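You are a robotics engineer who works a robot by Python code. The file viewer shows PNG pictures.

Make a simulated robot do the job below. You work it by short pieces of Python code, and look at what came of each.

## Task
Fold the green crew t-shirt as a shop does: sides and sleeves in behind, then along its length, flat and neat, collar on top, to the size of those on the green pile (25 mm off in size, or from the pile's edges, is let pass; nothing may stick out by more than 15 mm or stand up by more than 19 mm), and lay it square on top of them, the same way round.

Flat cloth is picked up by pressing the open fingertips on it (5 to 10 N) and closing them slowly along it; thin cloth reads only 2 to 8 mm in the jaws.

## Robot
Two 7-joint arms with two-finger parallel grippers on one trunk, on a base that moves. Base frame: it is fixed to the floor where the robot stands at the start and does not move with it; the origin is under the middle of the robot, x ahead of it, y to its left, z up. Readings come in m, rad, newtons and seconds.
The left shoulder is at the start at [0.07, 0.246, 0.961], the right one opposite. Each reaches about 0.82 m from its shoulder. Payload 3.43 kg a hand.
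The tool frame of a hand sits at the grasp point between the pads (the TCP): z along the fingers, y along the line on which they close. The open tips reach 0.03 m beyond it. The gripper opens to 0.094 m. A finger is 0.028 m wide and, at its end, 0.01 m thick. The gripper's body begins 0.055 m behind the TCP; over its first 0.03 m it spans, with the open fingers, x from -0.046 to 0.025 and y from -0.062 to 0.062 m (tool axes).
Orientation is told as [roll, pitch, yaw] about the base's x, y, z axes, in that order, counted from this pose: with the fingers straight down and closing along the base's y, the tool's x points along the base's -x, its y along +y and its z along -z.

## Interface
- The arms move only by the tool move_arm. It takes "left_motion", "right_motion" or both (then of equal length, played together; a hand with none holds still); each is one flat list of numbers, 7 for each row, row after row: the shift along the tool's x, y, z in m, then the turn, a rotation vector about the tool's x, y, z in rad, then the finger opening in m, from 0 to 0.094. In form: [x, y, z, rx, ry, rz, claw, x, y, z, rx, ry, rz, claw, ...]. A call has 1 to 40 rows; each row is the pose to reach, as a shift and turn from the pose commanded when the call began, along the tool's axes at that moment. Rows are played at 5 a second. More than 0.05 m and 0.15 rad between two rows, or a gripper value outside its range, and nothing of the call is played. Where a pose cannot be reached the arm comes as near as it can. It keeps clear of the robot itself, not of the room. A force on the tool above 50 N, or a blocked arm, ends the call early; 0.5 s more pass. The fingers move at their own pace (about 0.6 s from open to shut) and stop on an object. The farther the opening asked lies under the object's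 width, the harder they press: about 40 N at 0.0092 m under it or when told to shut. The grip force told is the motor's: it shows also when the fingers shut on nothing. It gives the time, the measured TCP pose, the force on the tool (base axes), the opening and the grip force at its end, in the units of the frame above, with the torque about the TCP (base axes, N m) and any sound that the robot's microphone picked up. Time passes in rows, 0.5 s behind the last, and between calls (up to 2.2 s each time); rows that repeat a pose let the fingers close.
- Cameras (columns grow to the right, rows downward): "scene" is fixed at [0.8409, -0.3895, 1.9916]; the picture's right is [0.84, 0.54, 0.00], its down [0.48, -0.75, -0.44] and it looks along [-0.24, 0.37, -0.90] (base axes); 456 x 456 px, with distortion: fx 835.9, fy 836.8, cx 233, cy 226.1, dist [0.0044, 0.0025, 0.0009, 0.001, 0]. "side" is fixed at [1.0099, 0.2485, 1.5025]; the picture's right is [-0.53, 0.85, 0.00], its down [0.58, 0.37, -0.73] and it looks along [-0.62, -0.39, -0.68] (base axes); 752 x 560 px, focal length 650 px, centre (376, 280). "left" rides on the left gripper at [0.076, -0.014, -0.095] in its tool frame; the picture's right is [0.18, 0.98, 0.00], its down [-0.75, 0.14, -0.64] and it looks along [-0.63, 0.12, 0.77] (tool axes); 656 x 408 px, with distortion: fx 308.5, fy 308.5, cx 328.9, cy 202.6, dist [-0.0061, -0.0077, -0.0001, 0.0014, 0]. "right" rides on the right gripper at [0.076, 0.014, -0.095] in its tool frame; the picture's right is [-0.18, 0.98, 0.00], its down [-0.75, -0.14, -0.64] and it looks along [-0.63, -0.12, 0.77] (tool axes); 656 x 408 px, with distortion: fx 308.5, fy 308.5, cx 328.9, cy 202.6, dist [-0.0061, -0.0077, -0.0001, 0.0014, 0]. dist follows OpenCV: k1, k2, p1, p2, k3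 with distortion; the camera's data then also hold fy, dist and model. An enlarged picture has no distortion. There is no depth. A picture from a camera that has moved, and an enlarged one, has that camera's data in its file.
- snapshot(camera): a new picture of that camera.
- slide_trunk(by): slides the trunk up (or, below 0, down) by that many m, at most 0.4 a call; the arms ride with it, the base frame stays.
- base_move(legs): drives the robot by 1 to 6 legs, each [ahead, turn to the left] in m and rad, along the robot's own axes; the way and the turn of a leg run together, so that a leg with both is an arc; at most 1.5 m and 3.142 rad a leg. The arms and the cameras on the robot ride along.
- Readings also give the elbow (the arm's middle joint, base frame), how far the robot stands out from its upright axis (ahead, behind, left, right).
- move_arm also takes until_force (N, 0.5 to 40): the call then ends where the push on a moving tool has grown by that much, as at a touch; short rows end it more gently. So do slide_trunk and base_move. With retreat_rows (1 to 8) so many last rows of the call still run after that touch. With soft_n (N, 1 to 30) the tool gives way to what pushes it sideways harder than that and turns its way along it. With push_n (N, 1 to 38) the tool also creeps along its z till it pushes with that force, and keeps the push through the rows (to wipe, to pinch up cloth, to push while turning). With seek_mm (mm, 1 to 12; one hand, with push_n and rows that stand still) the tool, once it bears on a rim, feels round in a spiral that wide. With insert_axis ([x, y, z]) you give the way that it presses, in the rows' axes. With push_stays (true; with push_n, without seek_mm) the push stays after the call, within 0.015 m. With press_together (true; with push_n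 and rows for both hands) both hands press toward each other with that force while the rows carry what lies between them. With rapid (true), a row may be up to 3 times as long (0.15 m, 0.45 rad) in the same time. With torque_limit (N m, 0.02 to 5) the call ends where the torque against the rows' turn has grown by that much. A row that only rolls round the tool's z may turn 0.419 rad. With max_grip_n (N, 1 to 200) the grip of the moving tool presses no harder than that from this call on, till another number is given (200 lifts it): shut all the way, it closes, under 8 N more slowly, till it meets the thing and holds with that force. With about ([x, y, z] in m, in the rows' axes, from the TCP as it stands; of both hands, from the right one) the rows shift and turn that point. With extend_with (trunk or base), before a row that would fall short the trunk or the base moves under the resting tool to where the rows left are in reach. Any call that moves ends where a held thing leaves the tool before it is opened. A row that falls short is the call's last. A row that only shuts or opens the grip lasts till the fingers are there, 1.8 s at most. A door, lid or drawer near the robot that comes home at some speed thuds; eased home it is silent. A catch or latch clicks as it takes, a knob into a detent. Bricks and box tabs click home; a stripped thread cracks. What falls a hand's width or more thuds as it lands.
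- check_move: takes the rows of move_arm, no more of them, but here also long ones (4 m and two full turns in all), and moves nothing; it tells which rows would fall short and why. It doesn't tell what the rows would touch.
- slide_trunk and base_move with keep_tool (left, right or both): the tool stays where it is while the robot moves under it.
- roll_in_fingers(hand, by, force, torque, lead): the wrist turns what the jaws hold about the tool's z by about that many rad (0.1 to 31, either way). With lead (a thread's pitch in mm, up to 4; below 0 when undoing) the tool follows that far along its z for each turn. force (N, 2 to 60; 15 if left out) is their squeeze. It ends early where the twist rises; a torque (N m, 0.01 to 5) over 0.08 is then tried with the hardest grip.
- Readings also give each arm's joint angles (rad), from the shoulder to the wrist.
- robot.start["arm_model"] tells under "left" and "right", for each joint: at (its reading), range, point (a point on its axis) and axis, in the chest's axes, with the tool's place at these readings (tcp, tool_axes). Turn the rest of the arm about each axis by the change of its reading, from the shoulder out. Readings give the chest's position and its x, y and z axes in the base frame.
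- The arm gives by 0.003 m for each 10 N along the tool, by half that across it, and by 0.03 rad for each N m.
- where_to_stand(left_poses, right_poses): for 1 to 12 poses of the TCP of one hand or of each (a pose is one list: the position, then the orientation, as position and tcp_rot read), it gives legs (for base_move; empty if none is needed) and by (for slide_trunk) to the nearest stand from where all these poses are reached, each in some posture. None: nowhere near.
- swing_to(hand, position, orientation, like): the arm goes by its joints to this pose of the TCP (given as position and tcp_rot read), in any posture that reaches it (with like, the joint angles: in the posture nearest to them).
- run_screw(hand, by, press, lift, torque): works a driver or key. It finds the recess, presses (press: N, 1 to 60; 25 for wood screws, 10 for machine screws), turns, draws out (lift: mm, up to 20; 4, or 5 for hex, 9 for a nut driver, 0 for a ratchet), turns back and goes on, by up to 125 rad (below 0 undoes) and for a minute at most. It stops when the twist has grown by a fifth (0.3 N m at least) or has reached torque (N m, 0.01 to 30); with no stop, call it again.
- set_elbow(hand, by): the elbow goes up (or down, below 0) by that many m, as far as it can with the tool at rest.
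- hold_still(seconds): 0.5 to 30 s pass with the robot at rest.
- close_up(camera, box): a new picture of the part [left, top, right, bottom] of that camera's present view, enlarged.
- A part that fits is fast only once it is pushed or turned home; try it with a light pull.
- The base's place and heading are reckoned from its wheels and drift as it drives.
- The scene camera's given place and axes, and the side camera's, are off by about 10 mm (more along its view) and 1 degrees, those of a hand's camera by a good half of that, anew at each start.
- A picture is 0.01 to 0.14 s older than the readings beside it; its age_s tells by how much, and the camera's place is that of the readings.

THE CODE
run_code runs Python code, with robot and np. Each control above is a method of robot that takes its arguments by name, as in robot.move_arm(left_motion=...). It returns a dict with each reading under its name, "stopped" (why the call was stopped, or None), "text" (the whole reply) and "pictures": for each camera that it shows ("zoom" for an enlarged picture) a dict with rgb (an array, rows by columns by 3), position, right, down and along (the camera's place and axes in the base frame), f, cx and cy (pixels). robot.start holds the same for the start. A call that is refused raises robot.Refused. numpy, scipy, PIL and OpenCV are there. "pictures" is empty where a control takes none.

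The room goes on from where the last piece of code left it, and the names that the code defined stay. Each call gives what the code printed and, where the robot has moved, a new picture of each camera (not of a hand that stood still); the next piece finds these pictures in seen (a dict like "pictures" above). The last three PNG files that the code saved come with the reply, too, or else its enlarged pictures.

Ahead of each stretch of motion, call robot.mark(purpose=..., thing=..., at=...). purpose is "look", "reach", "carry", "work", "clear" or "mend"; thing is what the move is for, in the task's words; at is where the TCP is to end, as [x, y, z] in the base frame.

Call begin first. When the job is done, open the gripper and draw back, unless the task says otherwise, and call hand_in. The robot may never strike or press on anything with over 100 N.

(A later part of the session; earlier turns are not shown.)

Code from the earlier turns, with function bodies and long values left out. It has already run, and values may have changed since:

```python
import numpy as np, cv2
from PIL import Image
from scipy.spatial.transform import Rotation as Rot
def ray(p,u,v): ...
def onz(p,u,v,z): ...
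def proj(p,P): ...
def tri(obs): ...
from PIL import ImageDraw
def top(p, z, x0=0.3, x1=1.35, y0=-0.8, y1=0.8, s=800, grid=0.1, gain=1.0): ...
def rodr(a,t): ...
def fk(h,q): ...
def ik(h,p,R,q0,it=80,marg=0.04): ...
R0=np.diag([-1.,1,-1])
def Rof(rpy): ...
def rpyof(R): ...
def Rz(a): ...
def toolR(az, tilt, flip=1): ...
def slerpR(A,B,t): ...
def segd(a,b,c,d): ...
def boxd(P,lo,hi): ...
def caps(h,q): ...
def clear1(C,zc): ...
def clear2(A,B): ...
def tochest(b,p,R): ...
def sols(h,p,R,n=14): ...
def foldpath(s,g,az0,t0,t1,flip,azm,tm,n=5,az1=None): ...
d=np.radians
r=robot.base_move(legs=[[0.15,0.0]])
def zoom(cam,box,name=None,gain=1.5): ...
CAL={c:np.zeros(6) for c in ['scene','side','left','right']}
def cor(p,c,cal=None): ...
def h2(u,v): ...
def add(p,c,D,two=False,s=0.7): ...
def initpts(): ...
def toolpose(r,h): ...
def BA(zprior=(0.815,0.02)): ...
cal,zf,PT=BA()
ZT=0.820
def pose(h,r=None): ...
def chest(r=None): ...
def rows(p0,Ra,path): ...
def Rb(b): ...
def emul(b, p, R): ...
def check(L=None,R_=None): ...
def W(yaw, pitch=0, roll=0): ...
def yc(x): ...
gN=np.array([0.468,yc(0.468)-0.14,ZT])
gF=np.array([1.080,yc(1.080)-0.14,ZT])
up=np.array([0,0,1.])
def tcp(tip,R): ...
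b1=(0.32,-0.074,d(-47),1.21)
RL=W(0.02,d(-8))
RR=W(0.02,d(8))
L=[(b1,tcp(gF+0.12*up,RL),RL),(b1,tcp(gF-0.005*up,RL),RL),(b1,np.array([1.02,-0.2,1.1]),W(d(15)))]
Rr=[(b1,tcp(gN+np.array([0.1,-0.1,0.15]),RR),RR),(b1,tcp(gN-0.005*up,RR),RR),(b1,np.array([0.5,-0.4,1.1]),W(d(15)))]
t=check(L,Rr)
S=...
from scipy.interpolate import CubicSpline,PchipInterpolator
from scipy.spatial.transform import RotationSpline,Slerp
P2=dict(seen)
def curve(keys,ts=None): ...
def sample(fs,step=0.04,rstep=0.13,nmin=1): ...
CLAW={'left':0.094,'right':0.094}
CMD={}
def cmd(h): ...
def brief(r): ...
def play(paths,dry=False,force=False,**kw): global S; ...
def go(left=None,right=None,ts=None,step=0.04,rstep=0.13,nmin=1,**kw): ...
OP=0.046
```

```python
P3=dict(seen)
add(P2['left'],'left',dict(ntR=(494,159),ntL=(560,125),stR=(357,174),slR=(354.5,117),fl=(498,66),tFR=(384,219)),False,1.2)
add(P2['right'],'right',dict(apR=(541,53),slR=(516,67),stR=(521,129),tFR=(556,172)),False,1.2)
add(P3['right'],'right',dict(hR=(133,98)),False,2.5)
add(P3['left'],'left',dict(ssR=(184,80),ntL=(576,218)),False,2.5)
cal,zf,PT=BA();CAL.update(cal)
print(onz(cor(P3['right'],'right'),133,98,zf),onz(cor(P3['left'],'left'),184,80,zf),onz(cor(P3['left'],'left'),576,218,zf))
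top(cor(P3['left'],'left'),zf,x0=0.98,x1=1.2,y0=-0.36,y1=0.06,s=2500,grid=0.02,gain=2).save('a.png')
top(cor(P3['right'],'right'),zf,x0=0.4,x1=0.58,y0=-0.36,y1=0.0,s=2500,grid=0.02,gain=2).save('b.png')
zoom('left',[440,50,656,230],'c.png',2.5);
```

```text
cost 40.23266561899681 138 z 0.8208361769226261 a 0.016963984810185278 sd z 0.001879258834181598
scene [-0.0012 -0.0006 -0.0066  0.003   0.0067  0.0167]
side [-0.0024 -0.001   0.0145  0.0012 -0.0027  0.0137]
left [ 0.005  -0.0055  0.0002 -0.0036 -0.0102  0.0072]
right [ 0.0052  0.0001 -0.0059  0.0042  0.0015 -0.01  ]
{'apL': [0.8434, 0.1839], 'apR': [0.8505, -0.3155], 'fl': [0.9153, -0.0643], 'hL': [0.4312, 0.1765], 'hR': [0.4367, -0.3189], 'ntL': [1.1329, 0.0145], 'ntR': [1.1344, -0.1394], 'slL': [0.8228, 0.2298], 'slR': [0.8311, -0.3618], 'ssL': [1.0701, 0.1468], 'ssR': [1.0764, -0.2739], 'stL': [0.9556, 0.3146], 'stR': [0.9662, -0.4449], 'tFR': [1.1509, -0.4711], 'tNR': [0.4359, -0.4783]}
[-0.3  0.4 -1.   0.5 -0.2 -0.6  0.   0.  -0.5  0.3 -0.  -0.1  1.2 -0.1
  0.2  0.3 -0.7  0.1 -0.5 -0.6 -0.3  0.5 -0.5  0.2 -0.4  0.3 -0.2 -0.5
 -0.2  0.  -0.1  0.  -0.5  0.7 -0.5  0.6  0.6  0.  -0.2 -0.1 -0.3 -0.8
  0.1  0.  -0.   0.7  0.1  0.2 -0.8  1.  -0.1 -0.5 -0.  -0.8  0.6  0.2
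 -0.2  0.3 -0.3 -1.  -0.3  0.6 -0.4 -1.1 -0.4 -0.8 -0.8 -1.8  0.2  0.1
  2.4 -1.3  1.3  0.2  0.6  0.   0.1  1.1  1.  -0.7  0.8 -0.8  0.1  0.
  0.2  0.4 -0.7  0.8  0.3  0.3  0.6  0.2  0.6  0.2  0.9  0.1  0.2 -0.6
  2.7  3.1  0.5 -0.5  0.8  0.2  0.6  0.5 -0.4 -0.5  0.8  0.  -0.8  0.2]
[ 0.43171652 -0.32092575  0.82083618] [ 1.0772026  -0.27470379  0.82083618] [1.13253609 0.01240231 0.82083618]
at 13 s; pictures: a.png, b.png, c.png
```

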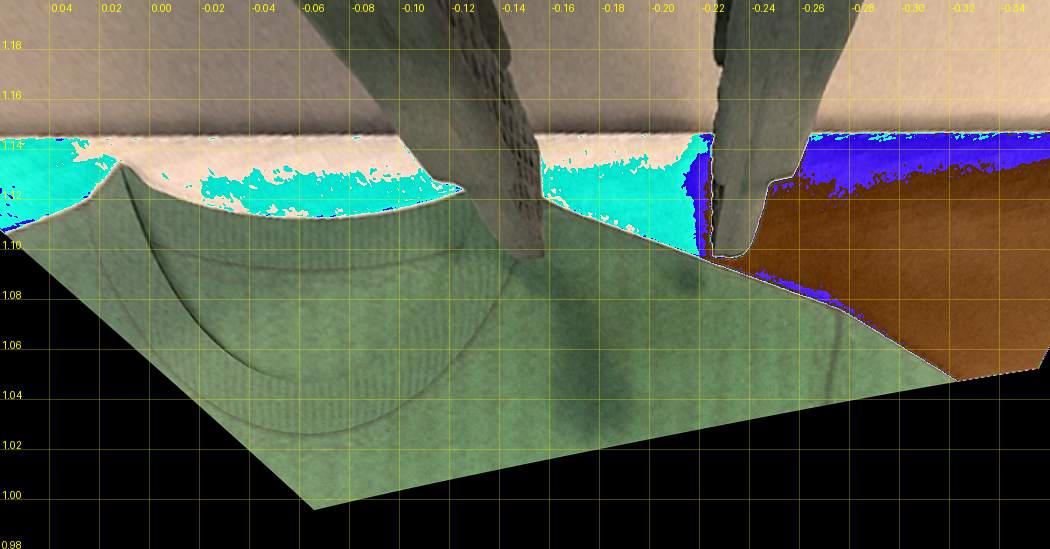

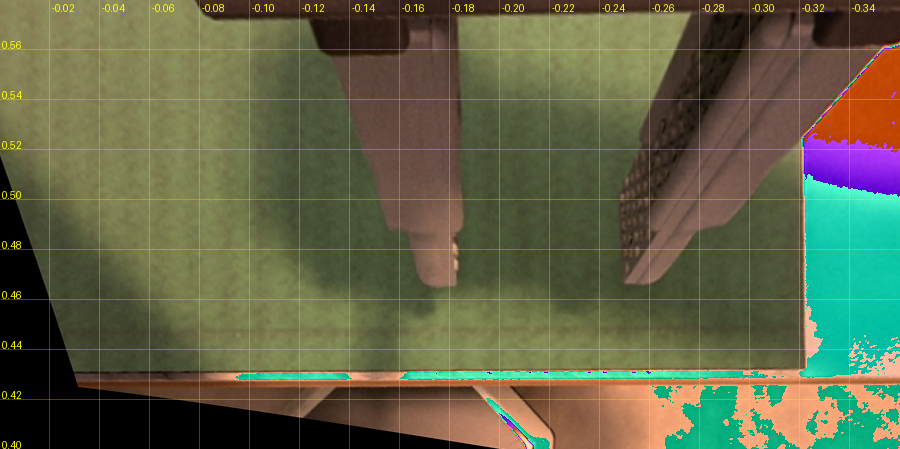

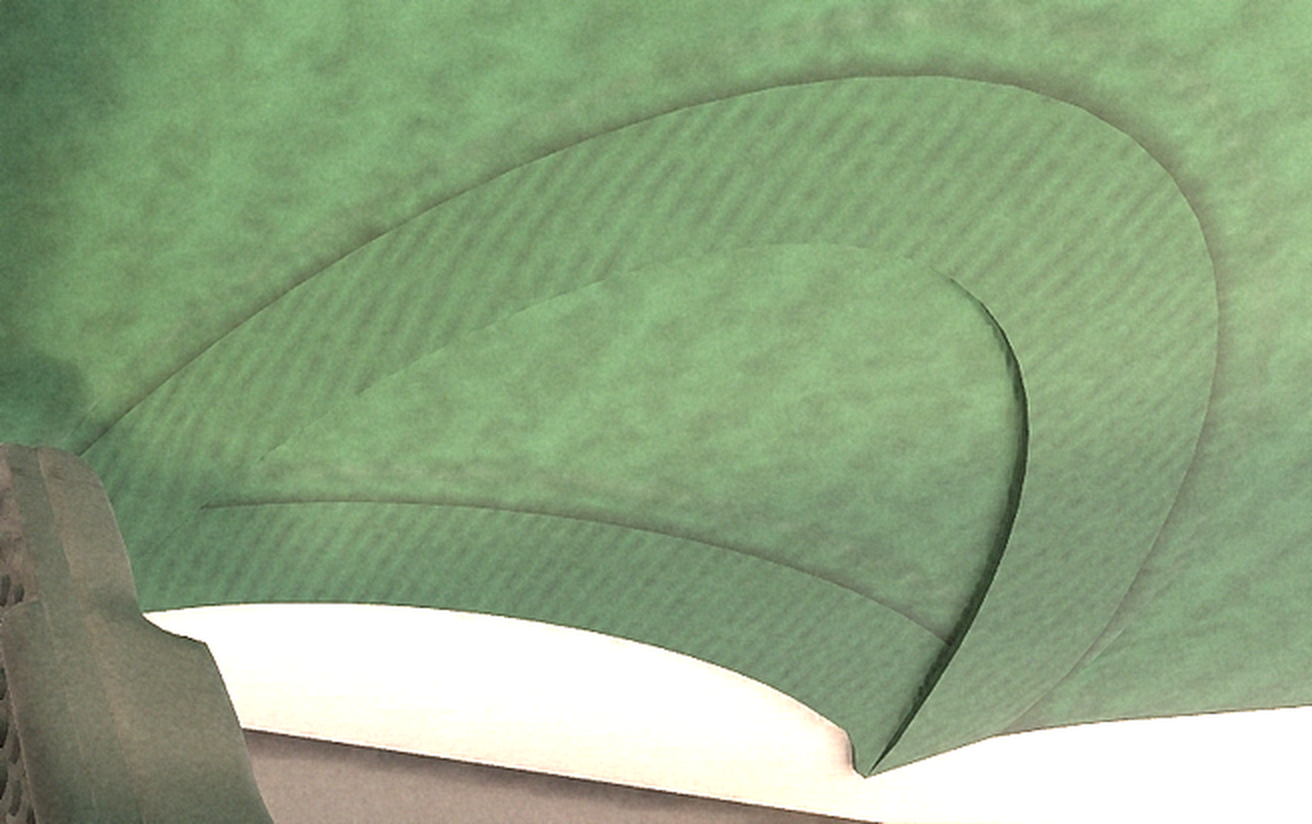

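```python
def top(p,z,x0=0.3,x1=1.35,y0=-0.8,y1=0.8,s=800,grid=0.1,gain=1.0):
    H=int((x1-x0)*s);Wd=int((y1-y0)*s)
    X=x1-(np.arange(H)+.5)/s;Y=y1-(np.arange(Wd)+.5)/s
    G=np.stack([np.repeat(X[:,None],Wd,1),np.repeat(Y[None],H,0),np.full((H,Wd),z)],-1)
    u,v=proj(p,G)
    im=cv2.remap(p['rgb'],u.astype(np.float32),v.astype(np.float32),cv2.INTER_CUBIC)
    im=(255*(im/255.)**(1/gain)).astype(np.uint8)
    I=Image.fromarray(im);dd=ImageDraw.Draw(I,'RGBA')
    if grid:
        for x in np.arange(np.ceil(x0/grid)*grid,x1,grid):
            r=(x1-x)*s;dd.line([(0,r),(Wd,r)],fill=(255,255,0,60));dd.text((2,r-11),f'{x:.2f}',fill=(255,0,0,255))
        for y in np.arange(np.ceil(y0/grid)*grid,y1,grid):
            c=(y1-y)*s;dd.line([(c,0),(c,H)],fill=(255,255,0,60));dd.text((c+2,2),f'{y:.2f}',fill=(255,0,0,255))
    return I
def gam(a,g): return (255*(a/255.)**(1/g)).astype(np.uint8)
def zoom(cam,box,name=None,gain=1.5,k=1.5):
    p=robot.close_up(camera=cam,box=box)['pictures']['zoom']
    if name:
        im=Image.fromarray(gam(p['rgb'],gain)); im.resize((int(im.width*k),int(im.height*k)),Image.LANCZOS).save(name)
    return p
gF=np.array([1.074,-0.2035,ZT]);gN=np.array([0.458,-0.212,ZT])
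RL=W(0.014,d(-2));RR=W(0.014,d(2))
r=go(left=[(tcp(gF+0.025*up,RL),RL,OP),(tcp(gF+0.006*up,RL),RL,OP)],right=[(tcp(gN+0.025*up,RR),RR,OP),(tcp(gN+0.006*up,RR),RR,OP)],step=0.015)
if r:
    play({h:[(*cmd(h),OP)]*6 for h in('left','right')},push_n=7)
    print(S['text'])
```

```text
5 rows
t 14.9 stopped None
left [1.0737, -0.2027, 0.8566] [-0.1 -2.   0.9] F [0.1, -0.5, -0.4] open 0.0458 0.1 elb [0.828, -0.006, 1.178] q [1.487, 0.733, 1.045, 0.761, 1.578, 1.307, -2.704]
right [0.4594, -0.2119, 0.8561] [-0.2  2.3  0.6] F [-0.8, -0.2, 0.6] open 0.0467 0.1 elb [0.369, -0.511, 1.162] q [1.445, 0.133, 1.087, 2.197, -1.504, -1.506, 1.758]
base [0.3175, -0.0742, -0.819] chest [0.3153, -0.0739, 1.2119] []
6 rows
t 16.6 stopped None
left [1.0735, -0.2027, 0.8529] [-0.1 -2.1  1. ] F [0.2, -0.6, 6.9] open 0.0458 0.1 elb [0.827, -0.009, 1.174] q [1.471, 0.721, 1.051, 0.74, 1.585, 1.302, -2.71]
right [0.4582, -0.211, 0.8528] [-0.2  1.9  0.5] F [0.6, -0.6, 6.9] open 0.0438 0.4 elb [0.369, -0.51, 1.16] q [1.44, 0.131, 1.079, 2.196, -1.524, -1.497, 1.763]
base [0.3175, -0.0742, -0.819] chest [0.3141, -0.0735, 1.2118] []
time: 16.6
left_position: [1.0735, -0.2027, 0.8529]
left_tcp_rot: [-0.002, -0.037, 0.018]
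left_force: [0.2, -0.6, 6.9]
left_mean force: [0.05, -0.67, 5.32]
left_moment: [0.21, -0.04, 0.02]
left_opening: 0.0458
left_finger_force: 0.1
left_joint angles: [1.471, 0.721, 1.051, 0.74, 1.585, 1.302, -2.71]
left_elbow: [0.827, -0.009, 1.174]
right_position: [0.4582, -0.211, 0.8528]
right_tcp_rot: [-0.003, 0.033, 0.009]
right_force: [0.6, -0.6, 6.9]
right_mean force: [0.28, -0.18, 5.27]
right_moment: [0.02, -0.13, -0.01]
right_opening: 0.0438
right_finger_force: 0.4
right_joint angles: [1.44, 0.131, 1.079, 2.196, -1.524, -1.497, 1.763]
right_elbow: [0.369, -0.51, 1.16]
left joints allow a turn about the tool's z of: [0.175, -5.585]
right joints allow a turn about the tool's z of: [1.222, -4.712]
trunk travel left (down, up): [-0.791, 0.049]
robot x, y, heading: [0.3175, -0.0742, -0.819]
stands out: [0.66, 0.27, 0.52, 0.34]
chest position: [0.3141, -0.0735, 1.2118]
chest axes: [[0.6824, -0.731, 0.0008], [0.731, 0.6824, 0.0004], [-0.0008, 0.0003, 1.0]]
at 17 s; pictures: scene, right, left, side
```

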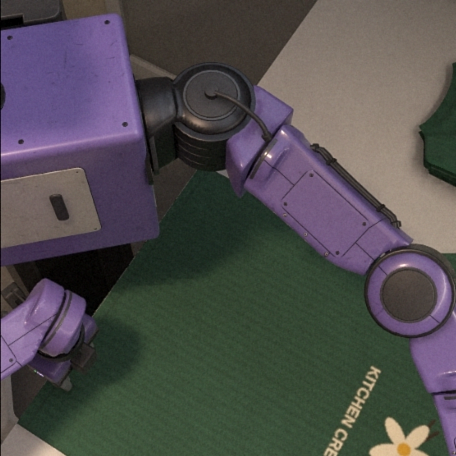

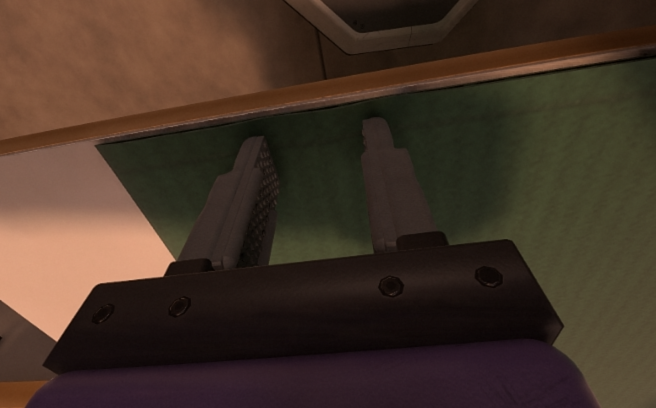

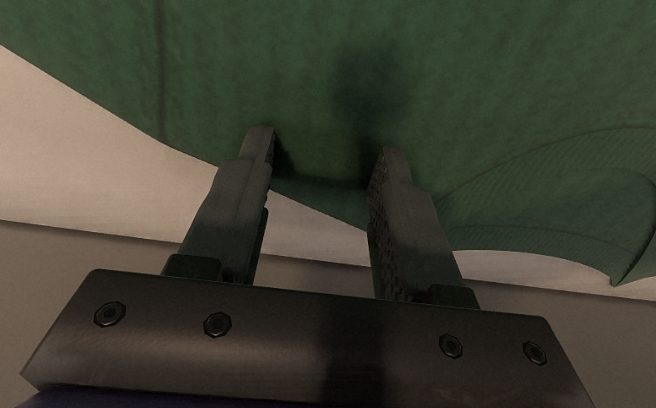

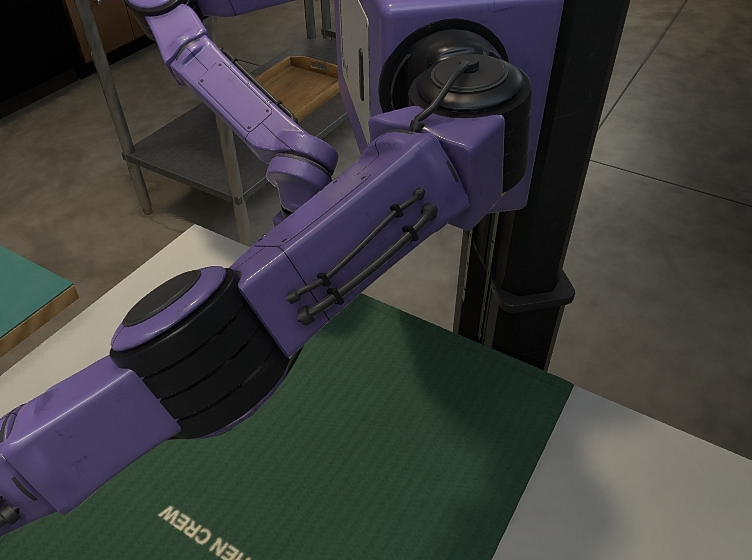

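```python
robot.mark(purpose="work",thing="green crew t-shirt",at=[1.074,-0.203,0.853])
cl=[0.042,0.038,0.034,0.030,0.026,0.022,0.018,0.014,0.010,0.005,0,0,0]
Lm=[];Rm=[]
for c in cl:
    Lm+=[0,0,0,-0.008,0,0,c];Rm+=[0,0,0,0,0,0,c]
S=robot.move_arm(left_motion=Lm,right_motion=Rm,push_n=7);CMD.clear();CLAW.update(left=0,right=0);brief(S);print(S['left_moment'],S['right_moment'])
zoom('right',[200,70,440,220],'a.png',2);zoom('left',[200,70,440,220],'b.png',2);
```

```text
t 40.4 stopped None
left [1.0731, -0.2036, 0.8529] [ 0.5 -1.9  0.8] F [-2.2, -0.2, 8.4] open 0.0055 5.9 elb [0.826, -0.014, 1.173] q [1.466, 0.705, 1.049, 0.716, 1.587, 1.318, -2.724]
right [0.4581, -0.2111, 0.853] [0.1 2.  0.9] F [0.6, 0.5, 5.4] open 0.0055 10.1 elb [0.372, -0.509, 1.167] q [1.464, 0.12, 1.065, 2.194, -1.518, -1.461, 1.747]
base [0.3175, -0.0742, -0.819] chest [0.3135, -0.0733, 1.2118] []
[0.1, -0.08, -0.02] [0.01, -0.04, -0.01]
at 40 s; pictures: scene, right, left, side, a.png, b.png
```

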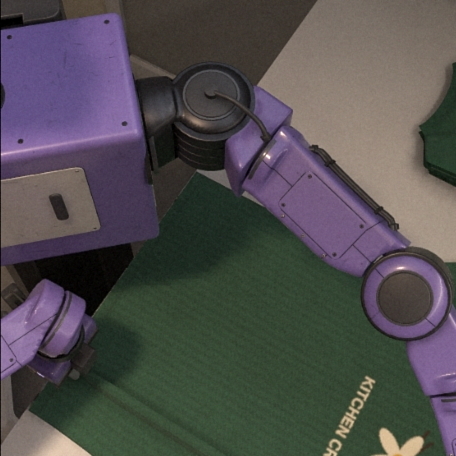

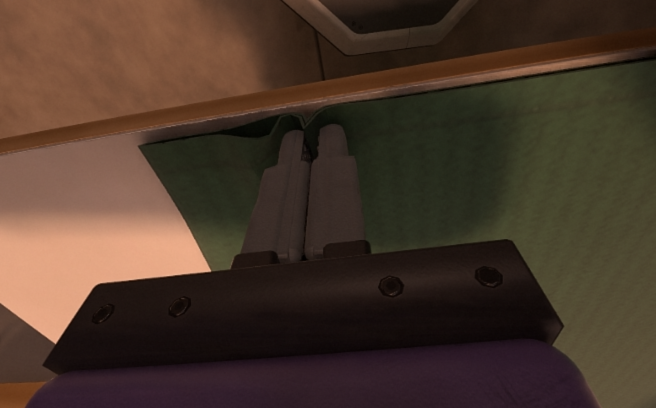

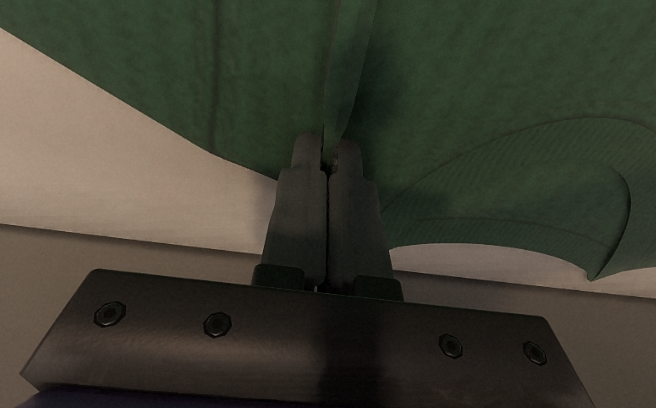

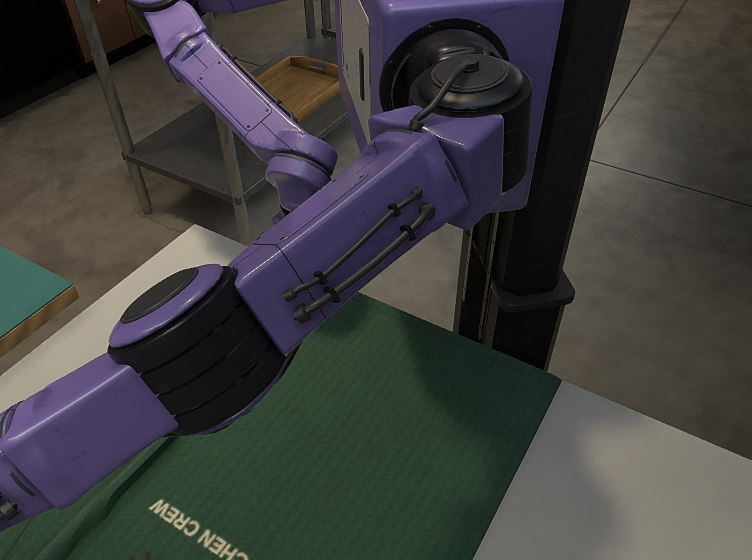

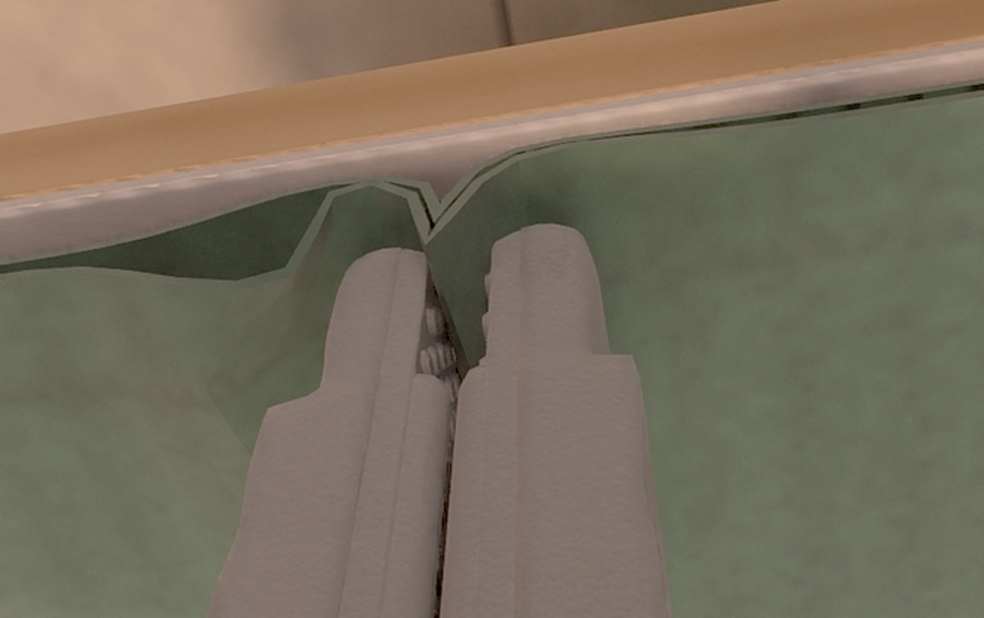

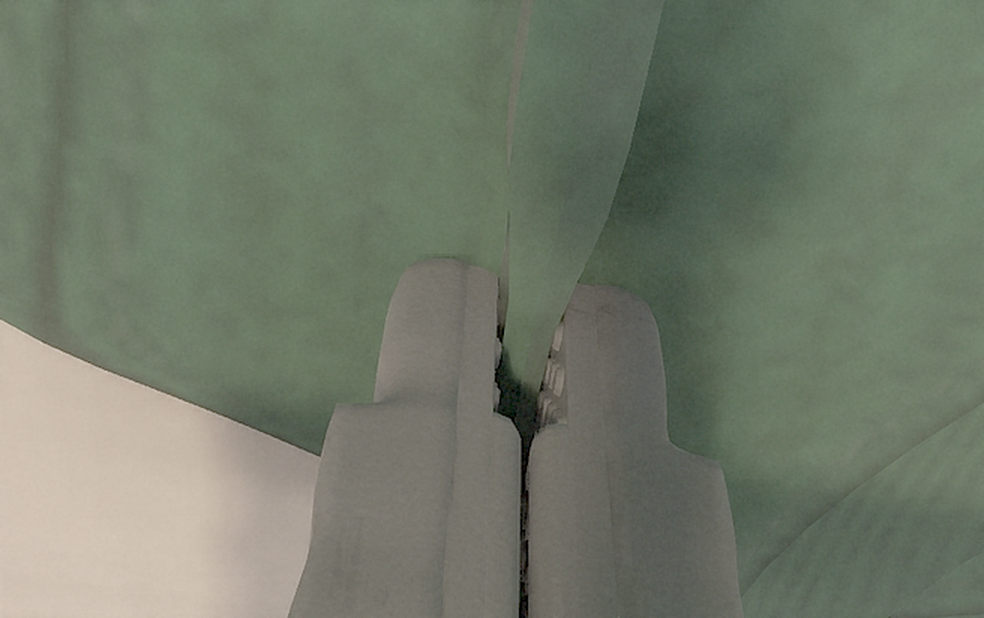

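```python
pl,Rl=pose('left');pr,Rr_=pose('right')
D0=np.linalg.norm((pl-pr)[:2]);c0=(pl+pr)/2;a0=np.arctan2(*(pl-pr)[1::-1]);print(D0,c0,np.degrees(a0))
cp,cM=chest();hd=S['robot x, y, heading'][2]
cE=cp+cM@np.array([0.50,0.02,0]);cE[2]=1.43
def pairfs(ts,cs,angs,Ds,RLs,RRs,claw=None):
    fc=PchipInterpolator(ts,np.array(cs));fa=PchipInterpolator(ts,angs);fd=PchipInterpolator(ts,Ds)
    fk_=PchipInterpolator(ts,claw if claw is not None else np.zeros(len(ts)))
    sl={'left':Slerp(ts,Rot.from_matrix(RLs)),'right':Slerp(ts,Rot.from_matrix(RRs))}
    def mk(h,s): return lambda t:(fc(t)+s*0.5*fd(t)*np.array([np.cos(fa(t)),np.sin(fa(t)),0]),sl[h](float(np.clip(t,0,1))).as_matrix(),float(max(0,fk_(t))))
    return {'left':mk('left',1),'right':mk('right',-1)}
aE=hd+np.pi/2
ts=[0,0.15,0.5,1];fr=[0,0.05,0.55,1]
cs=[c0*(1-f)+cE*f for f in fr]
for c,z in zip(cs,[c0[2],0.93,1.14,1.43]):c[2]=z
angs=[a0+(aE-a0)*f for f in fr]
fs=pairfs(ts,cs,angs,[D0,D0-0.002,D0-0.003,D0-0.003],[Rl]+[W(a) for a in angs[1:]],[Rr_]+[W(a) for a in angs[1:]])
robot.mark(purpose="work",thing="green crew t-shirt",at=fs['left'](1)[0].tolist())
play(sample(fs,0.03))
```

```text
0.6150457300071271 [ 0.7656  -0.20735  0.85295] 0.698694382983472
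26 rows: right hand would fall short: row 4, 5, 6, 7, 8, 9, 10, 11, 12, 13, 14, 15, 16, 17, 18, 19, 20, 21, 22, 23, 24, 25, 26 (row 4: the arm would meet the robot's body; short by 0.032 m and 0.035 rad; another posture of the arm reaches the last pose; with extend_with the robot looks for a place from which the rows are in reach)
at 40 s; pictures: scene, side
```

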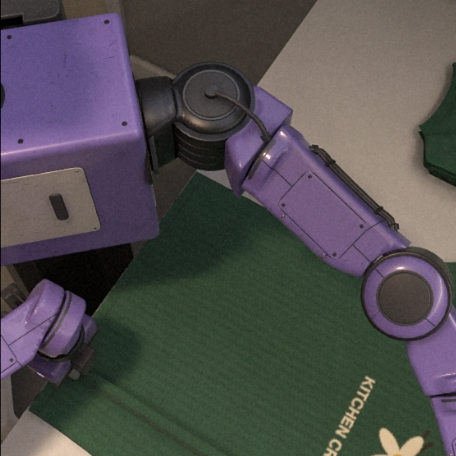

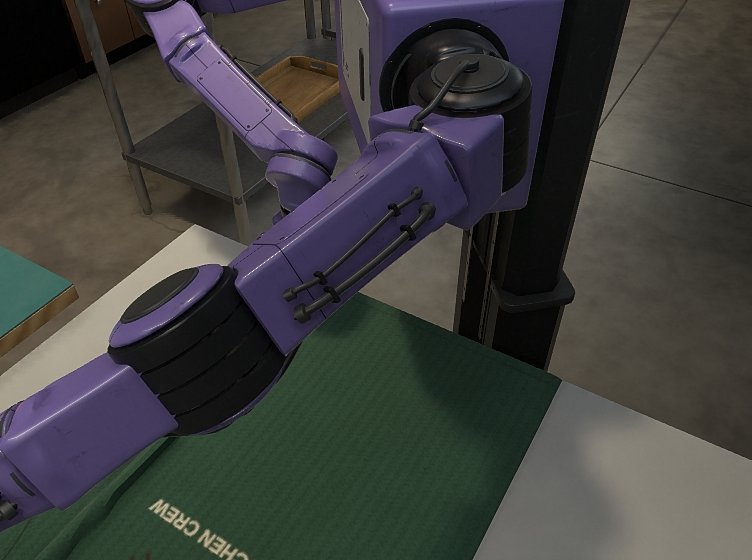

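```python
def ok(paths):
    t=robot.check_move(**{h+'_motion':rows(*cmd(h),p) for h,p in paths.items()})['text'];return 'every row is in reach' in t,t
for fr,fa_,zs in [([0,0.06,0.35,0.75,1],[0,0.05,0.3,0.7,1],[0.88,0.95,1.13]),([0,0.08,0.5,0.9,1],[0,0.06,0.4,0.8,1],[0.88,0.95,1.13]),([0,0.1,0.6,0.95,1],[0,0.1,0.55,0.9,1],[0.875,0.93,1.1])]:
    ts=[0,0.06,0.25,0.55,1]
    cs=[c0*(1-f)+cE*f for f in fr]
    for c,z in zip(cs,[c0[2]]+zs+[1.43]):c[2]=z
    angs=[a0+(aE-a0)*f for f in fa_]
    fs=pairfs(ts,cs,angs,[D0,D0-0.001,D0-0.002,D0-0.003,D0-0.003],[Rl]+[W(a) for a in angs[1:]],[Rr_]+[W(a) for a in angs[1:]])
    pa=sample(fs,0.03);g,t=ok(pa);print(t)
    if g:
        play(pa);break
```

```text
every row is in reach
26 rows
t 46.8 stopped None
left [0.8918, -0.2142, 1.4255] [-0.1 -0.1 42.9] F [-1.8, -1.0, -1.1] open 0.0032 39.6 elb [0.713, 0.015, 1.446] q [2.702, 0.429, 0.634, 0.86, 1.272, 2.754, -2.618]
right [0.4459, -0.6333, 1.4285] [-0.2  0.3 42.7] F [0.0, 1.0, -1.1] open 0.0052 8.6 elb [0.213, -0.461, 1.447] q [2.676, 0.389, 0.723, 0.866, 0.538, -2.77, -0.108]
base [0.3175, -0.0742, -0.819] chest [0.3152, -0.0741, 1.211] []
at 47 s; pictures: scene, right, left, side
```

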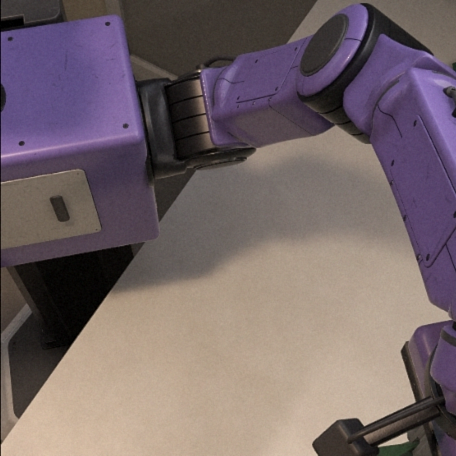

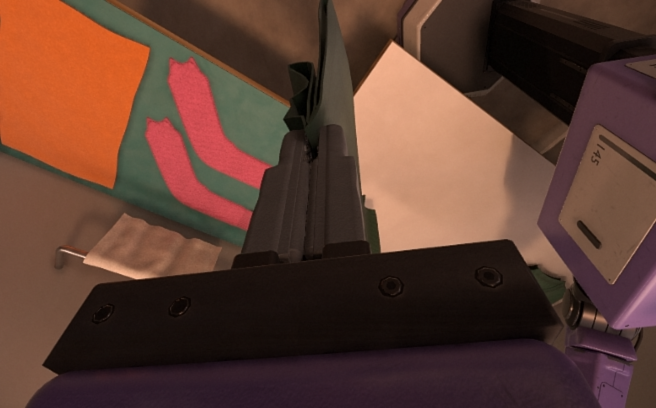

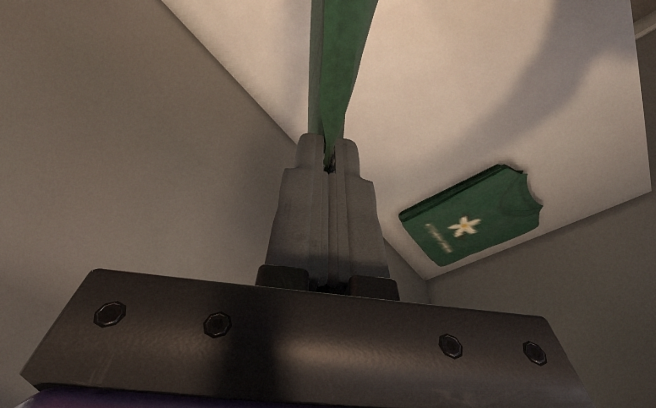

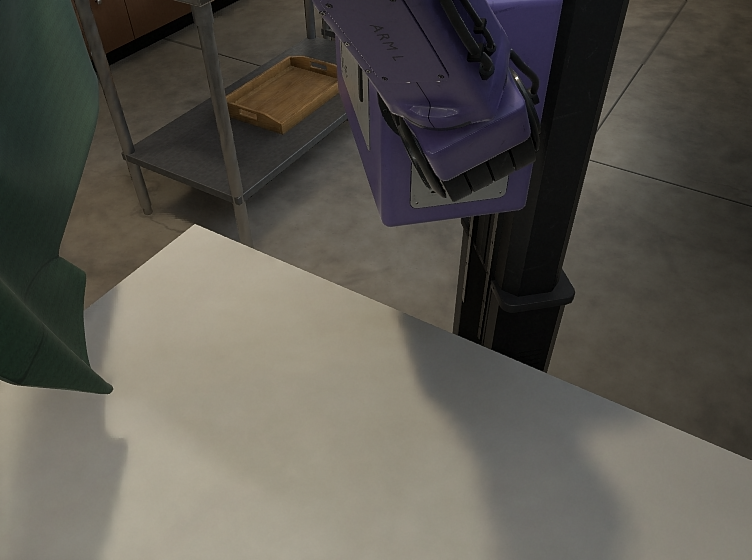

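```python
P4=dict(seen)
zoom('side',[0,180,300,420],'a.png',1.8);zoom('right',[220,0,440,160],'b.png',2)
Z5=zoom('left',[380,150,570,280],None)
top(cor(Z5,'left'),0.853,x0=0.65,x1=1.12,y0=0.3,y1=0.7,s=1800,grid=0.02,gain=1.6).save('c.png')
print(S['text'])
```

```text
time: 46.8
left_position: [0.8918, -0.2142, 1.4255]
left_tcp_rot: [-0.002, -0.002, 0.749]
left_force: [-1.8, -1.0, -1.1]
left_moment: [0.06, -0.21, -0.05]
left_opening: 0.0032
left_finger_force: 39.6
left_joint angles: [2.702, 0.429, 0.634, 0.86, 1.272, 2.754, -2.618]
left_elbow: [0.713, 0.015, 1.446]
right_position: [0.4459, -0.6333, 1.4285]
right_tcp_rot: [-0.004, 0.005, 0.745]
right_force: [0.0, 1.0, -1.1]
right_moment: [-0.06, -0.05, -0.04]
right_opening: 0.0052
right_finger_force: 8.6
right_joint angles: [2.676, 0.389, 0.723, 0.866, 0.538, -2.77, -0.108]
right_elbow: [0.213, -0.461, 1.447]
left joints allow a turn about the tool's z of: [0.349, -5.585]
right joints allow a turn about the tool's z of: [3.84, -2.967]
trunk travel left (down, up): [-0.791, 0.049]
robot x, y, heading: [0.3175, -0.0742, -0.819]
stands out: [0.56, 0.27, 0.42, 0.41]
chest position: [0.3152, -0.0741, 1.211]
chest axes: [[0.6823, -0.7311, -0.0003], [0.7311, 0.6823, 0.0], [0.0002, -0.0002, 1.0]]
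at 47 s; pictures: a.png, b.png, c.png
```

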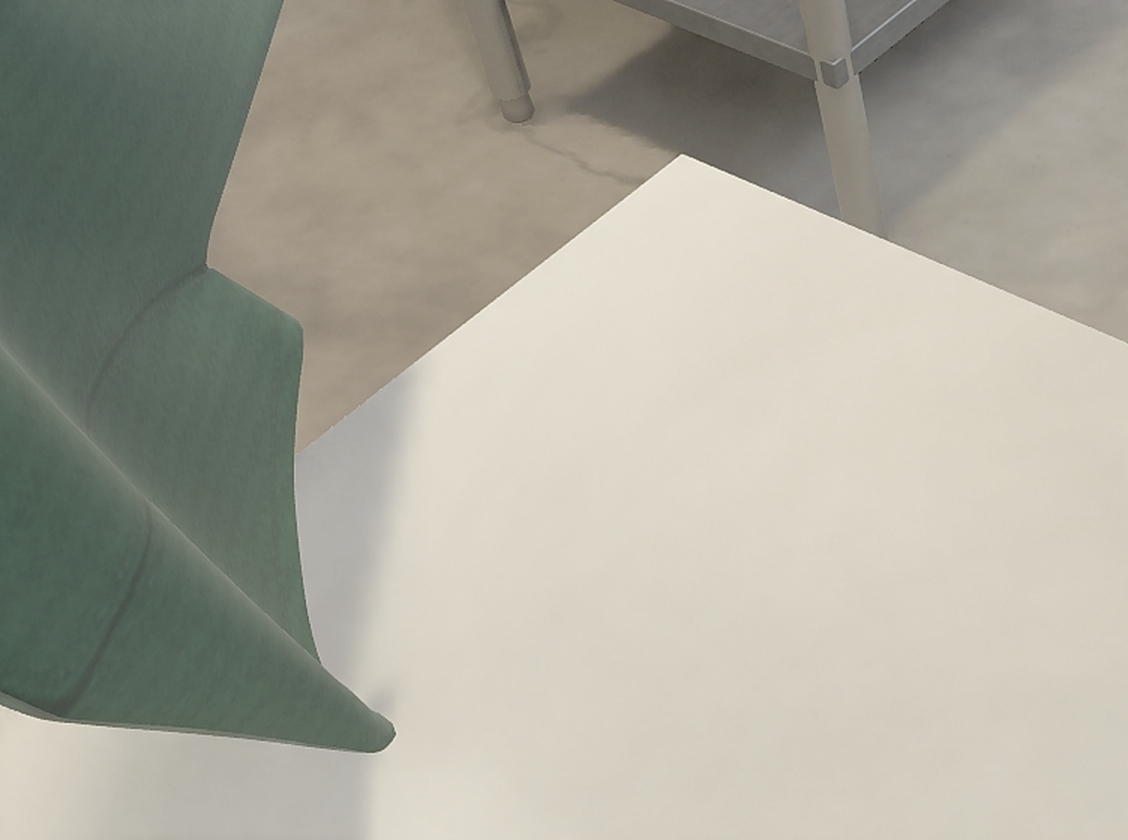

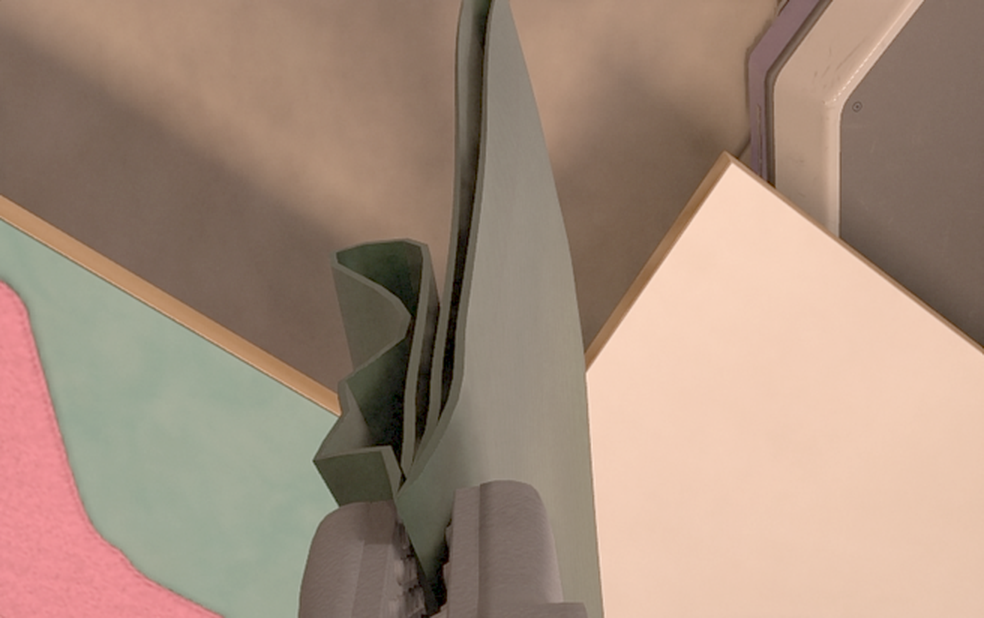

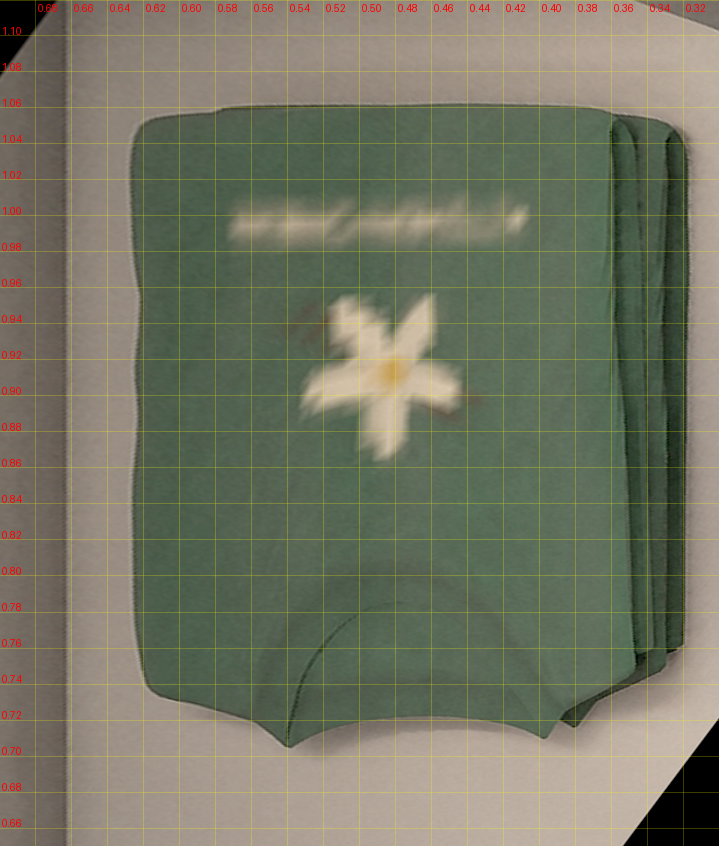

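```python
robot.mark(purpose="work",thing="green crew t-shirt",at=[0.82,0.25,1.43])
S=robot.base_move(legs=[[0.0,0.819]]); CMD.clear(); brief(S)
```

```text
t 54.1 stopped stopped in leg 1: the robot was blocked (the scanner: something stands in an arm's way); the commanded pose is now the measured one
left [0.906, -0.0204, 1.4259] [-0.1 -0.1 61.8] F [-0.9, -1.2, 0.0] open 0.0032 39.5 elb [0.662, 0.138, 1.446] q [2.702, 0.428, 0.63, 0.855, 1.272, 2.756, -2.623]
right [0.6192, -0.5608, 1.4285] [-0.2  0.3 61.5] F [-0.3, 0.9, -1.5] open 0.0052 8.4 elb [0.343, -0.472, 1.447] q [2.676, 0.389, 0.723, 0.866, 0.538, -2.77, -0.108]
base [0.3168, -0.0714, -0.489] chest [0.3151, -0.0737, 1.211] []
at 54 s; pictures: scene, right, left, side
```

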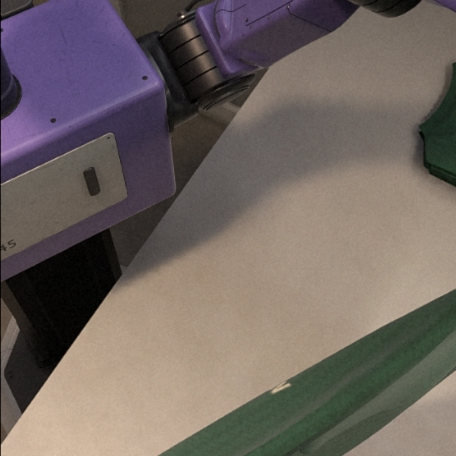

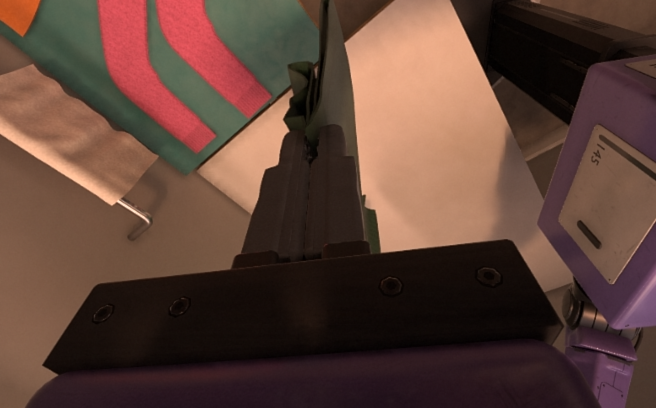

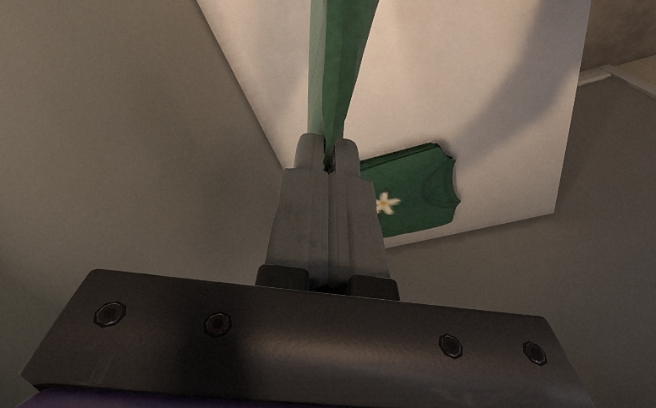

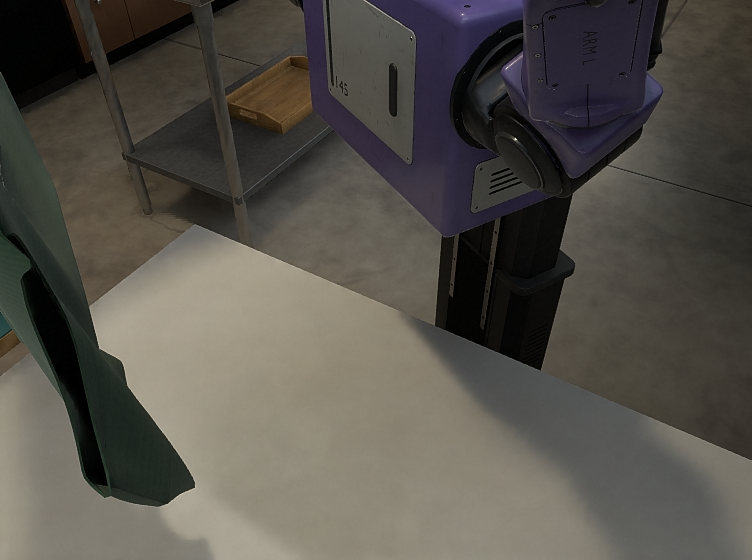

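```python
cp,cM=chest();ax=cM[:,1]
K={}
for h in('left','right'):
    p,R=pose(h);tip=p+0.03*R[:,2]
    K[h]=[]
    for a in (35,70):
        Rn=Rot.from_rotvec(-d(a)*ax).as_matrix()@R
        K[h].append((tcp(tip,Rn),Rn,0))
robot.mark(purpose="look",thing="room above the table",at=K['left'][-1][0].tolist())
go(**K,rstep=0.12)
```

```text
12 rows
t 57.0 stopped None
left [0.8806, -0.0069, 1.4059] [-70.   0.  62.] F [-0.3, -1.5, -2.7] open 0.0032 39.6 elb [0.661, 0.34, 1.272] q [2.644, 1.419, 1.358, 2.159, 0.895, 1.534, -1.241]
right [0.5943, -0.5472, 1.4085] [-70.3  -0.2  61.8] F [0.8, 0.7, -2.3] open 0.0049 7.8 elb [0.179, -0.59, 1.298] q [2.648, 1.312, 1.349, 2.176, -1.367, -1.541, -0.213]
base [0.3168, -0.0714, -0.489] chest [0.3149, -0.0736, 1.2111] []
at 57 s; pictures: scene, right, left, side
```

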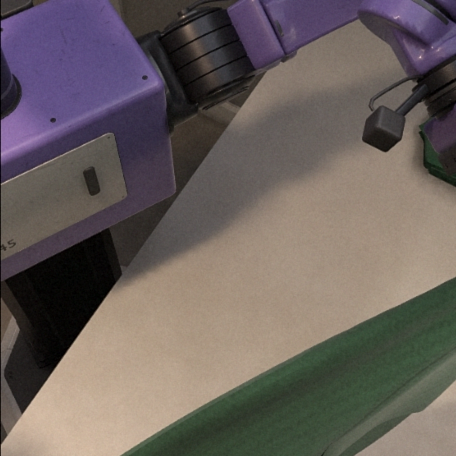

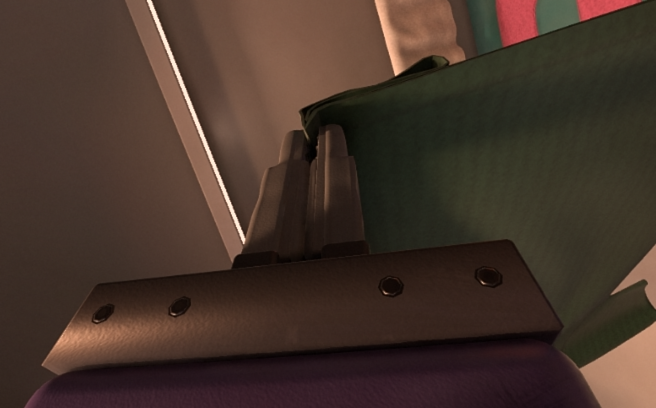

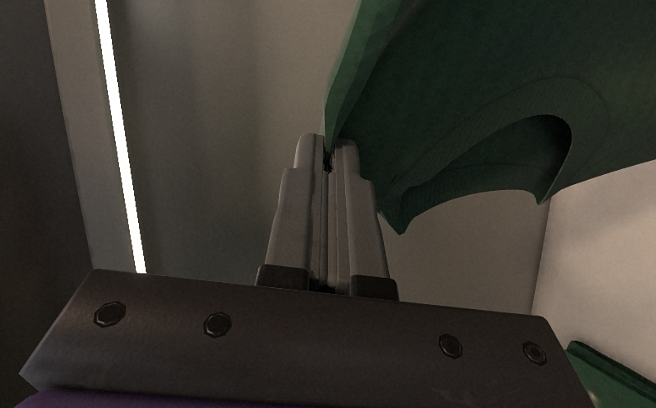

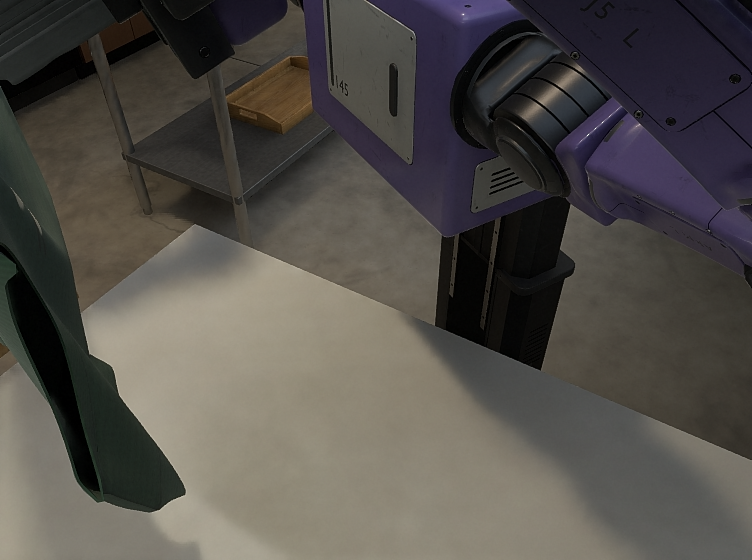

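```python
P5=dict(seen);cl_,cr_=cor(P5['left'],'left'),cor(P5['right'],'right')
def plane(c,a,b):
    o,d1=ray(c,*a);_,d2=ray(c,*b);n=np.cross(d1,d2);n/=np.linalg.norm(n);return n,n@o
for nm,L_,R_ in [('edge',((45,0),(90,266)),((126,0),(232,255))),('led',((102,0),(141,272)),((150,0),(243,240)))]:
    n1,k1=plane(cl_,*L_);n2,k2=plane(cr_,*R_);print(nm,n1.round(3),n2.round(3))
    for y in(-0.3,0.0):print(y,np.linalg.solve(np.array([n1[[0,2]],n2[[0,2]]]),[k1-n1[1]*y,k2-n2[1]*y]))
print(cl_['position'],cr_['position'])
Image.fromarray(gam(P5['left']['rgb'],2.2)).resize((1312,816)).save('a.png');Image.fromarray(gam(P5['right']['rgb'],2.2)).resize((1312,816)).save('b.png')
```

```text
edge [-0.309 -0.017  0.951] [-0.198  0.006  0.98 ]
-0.3 [1.10150593 1.5494725 ]
0.0 [1.04308022 1.53576897]
led [-0.2  -0.01  0.98] [-0.148 -0.008  0.989]
-0.3 [1.26094202 1.54398039]
0.0 [1.24839774 1.54449438]
[ 0.77034858 -0.04075477  1.44646058] [ 0.46932607 -0.57001241  1.42328163]
at 57 s; pictures: a.png, b.png
```

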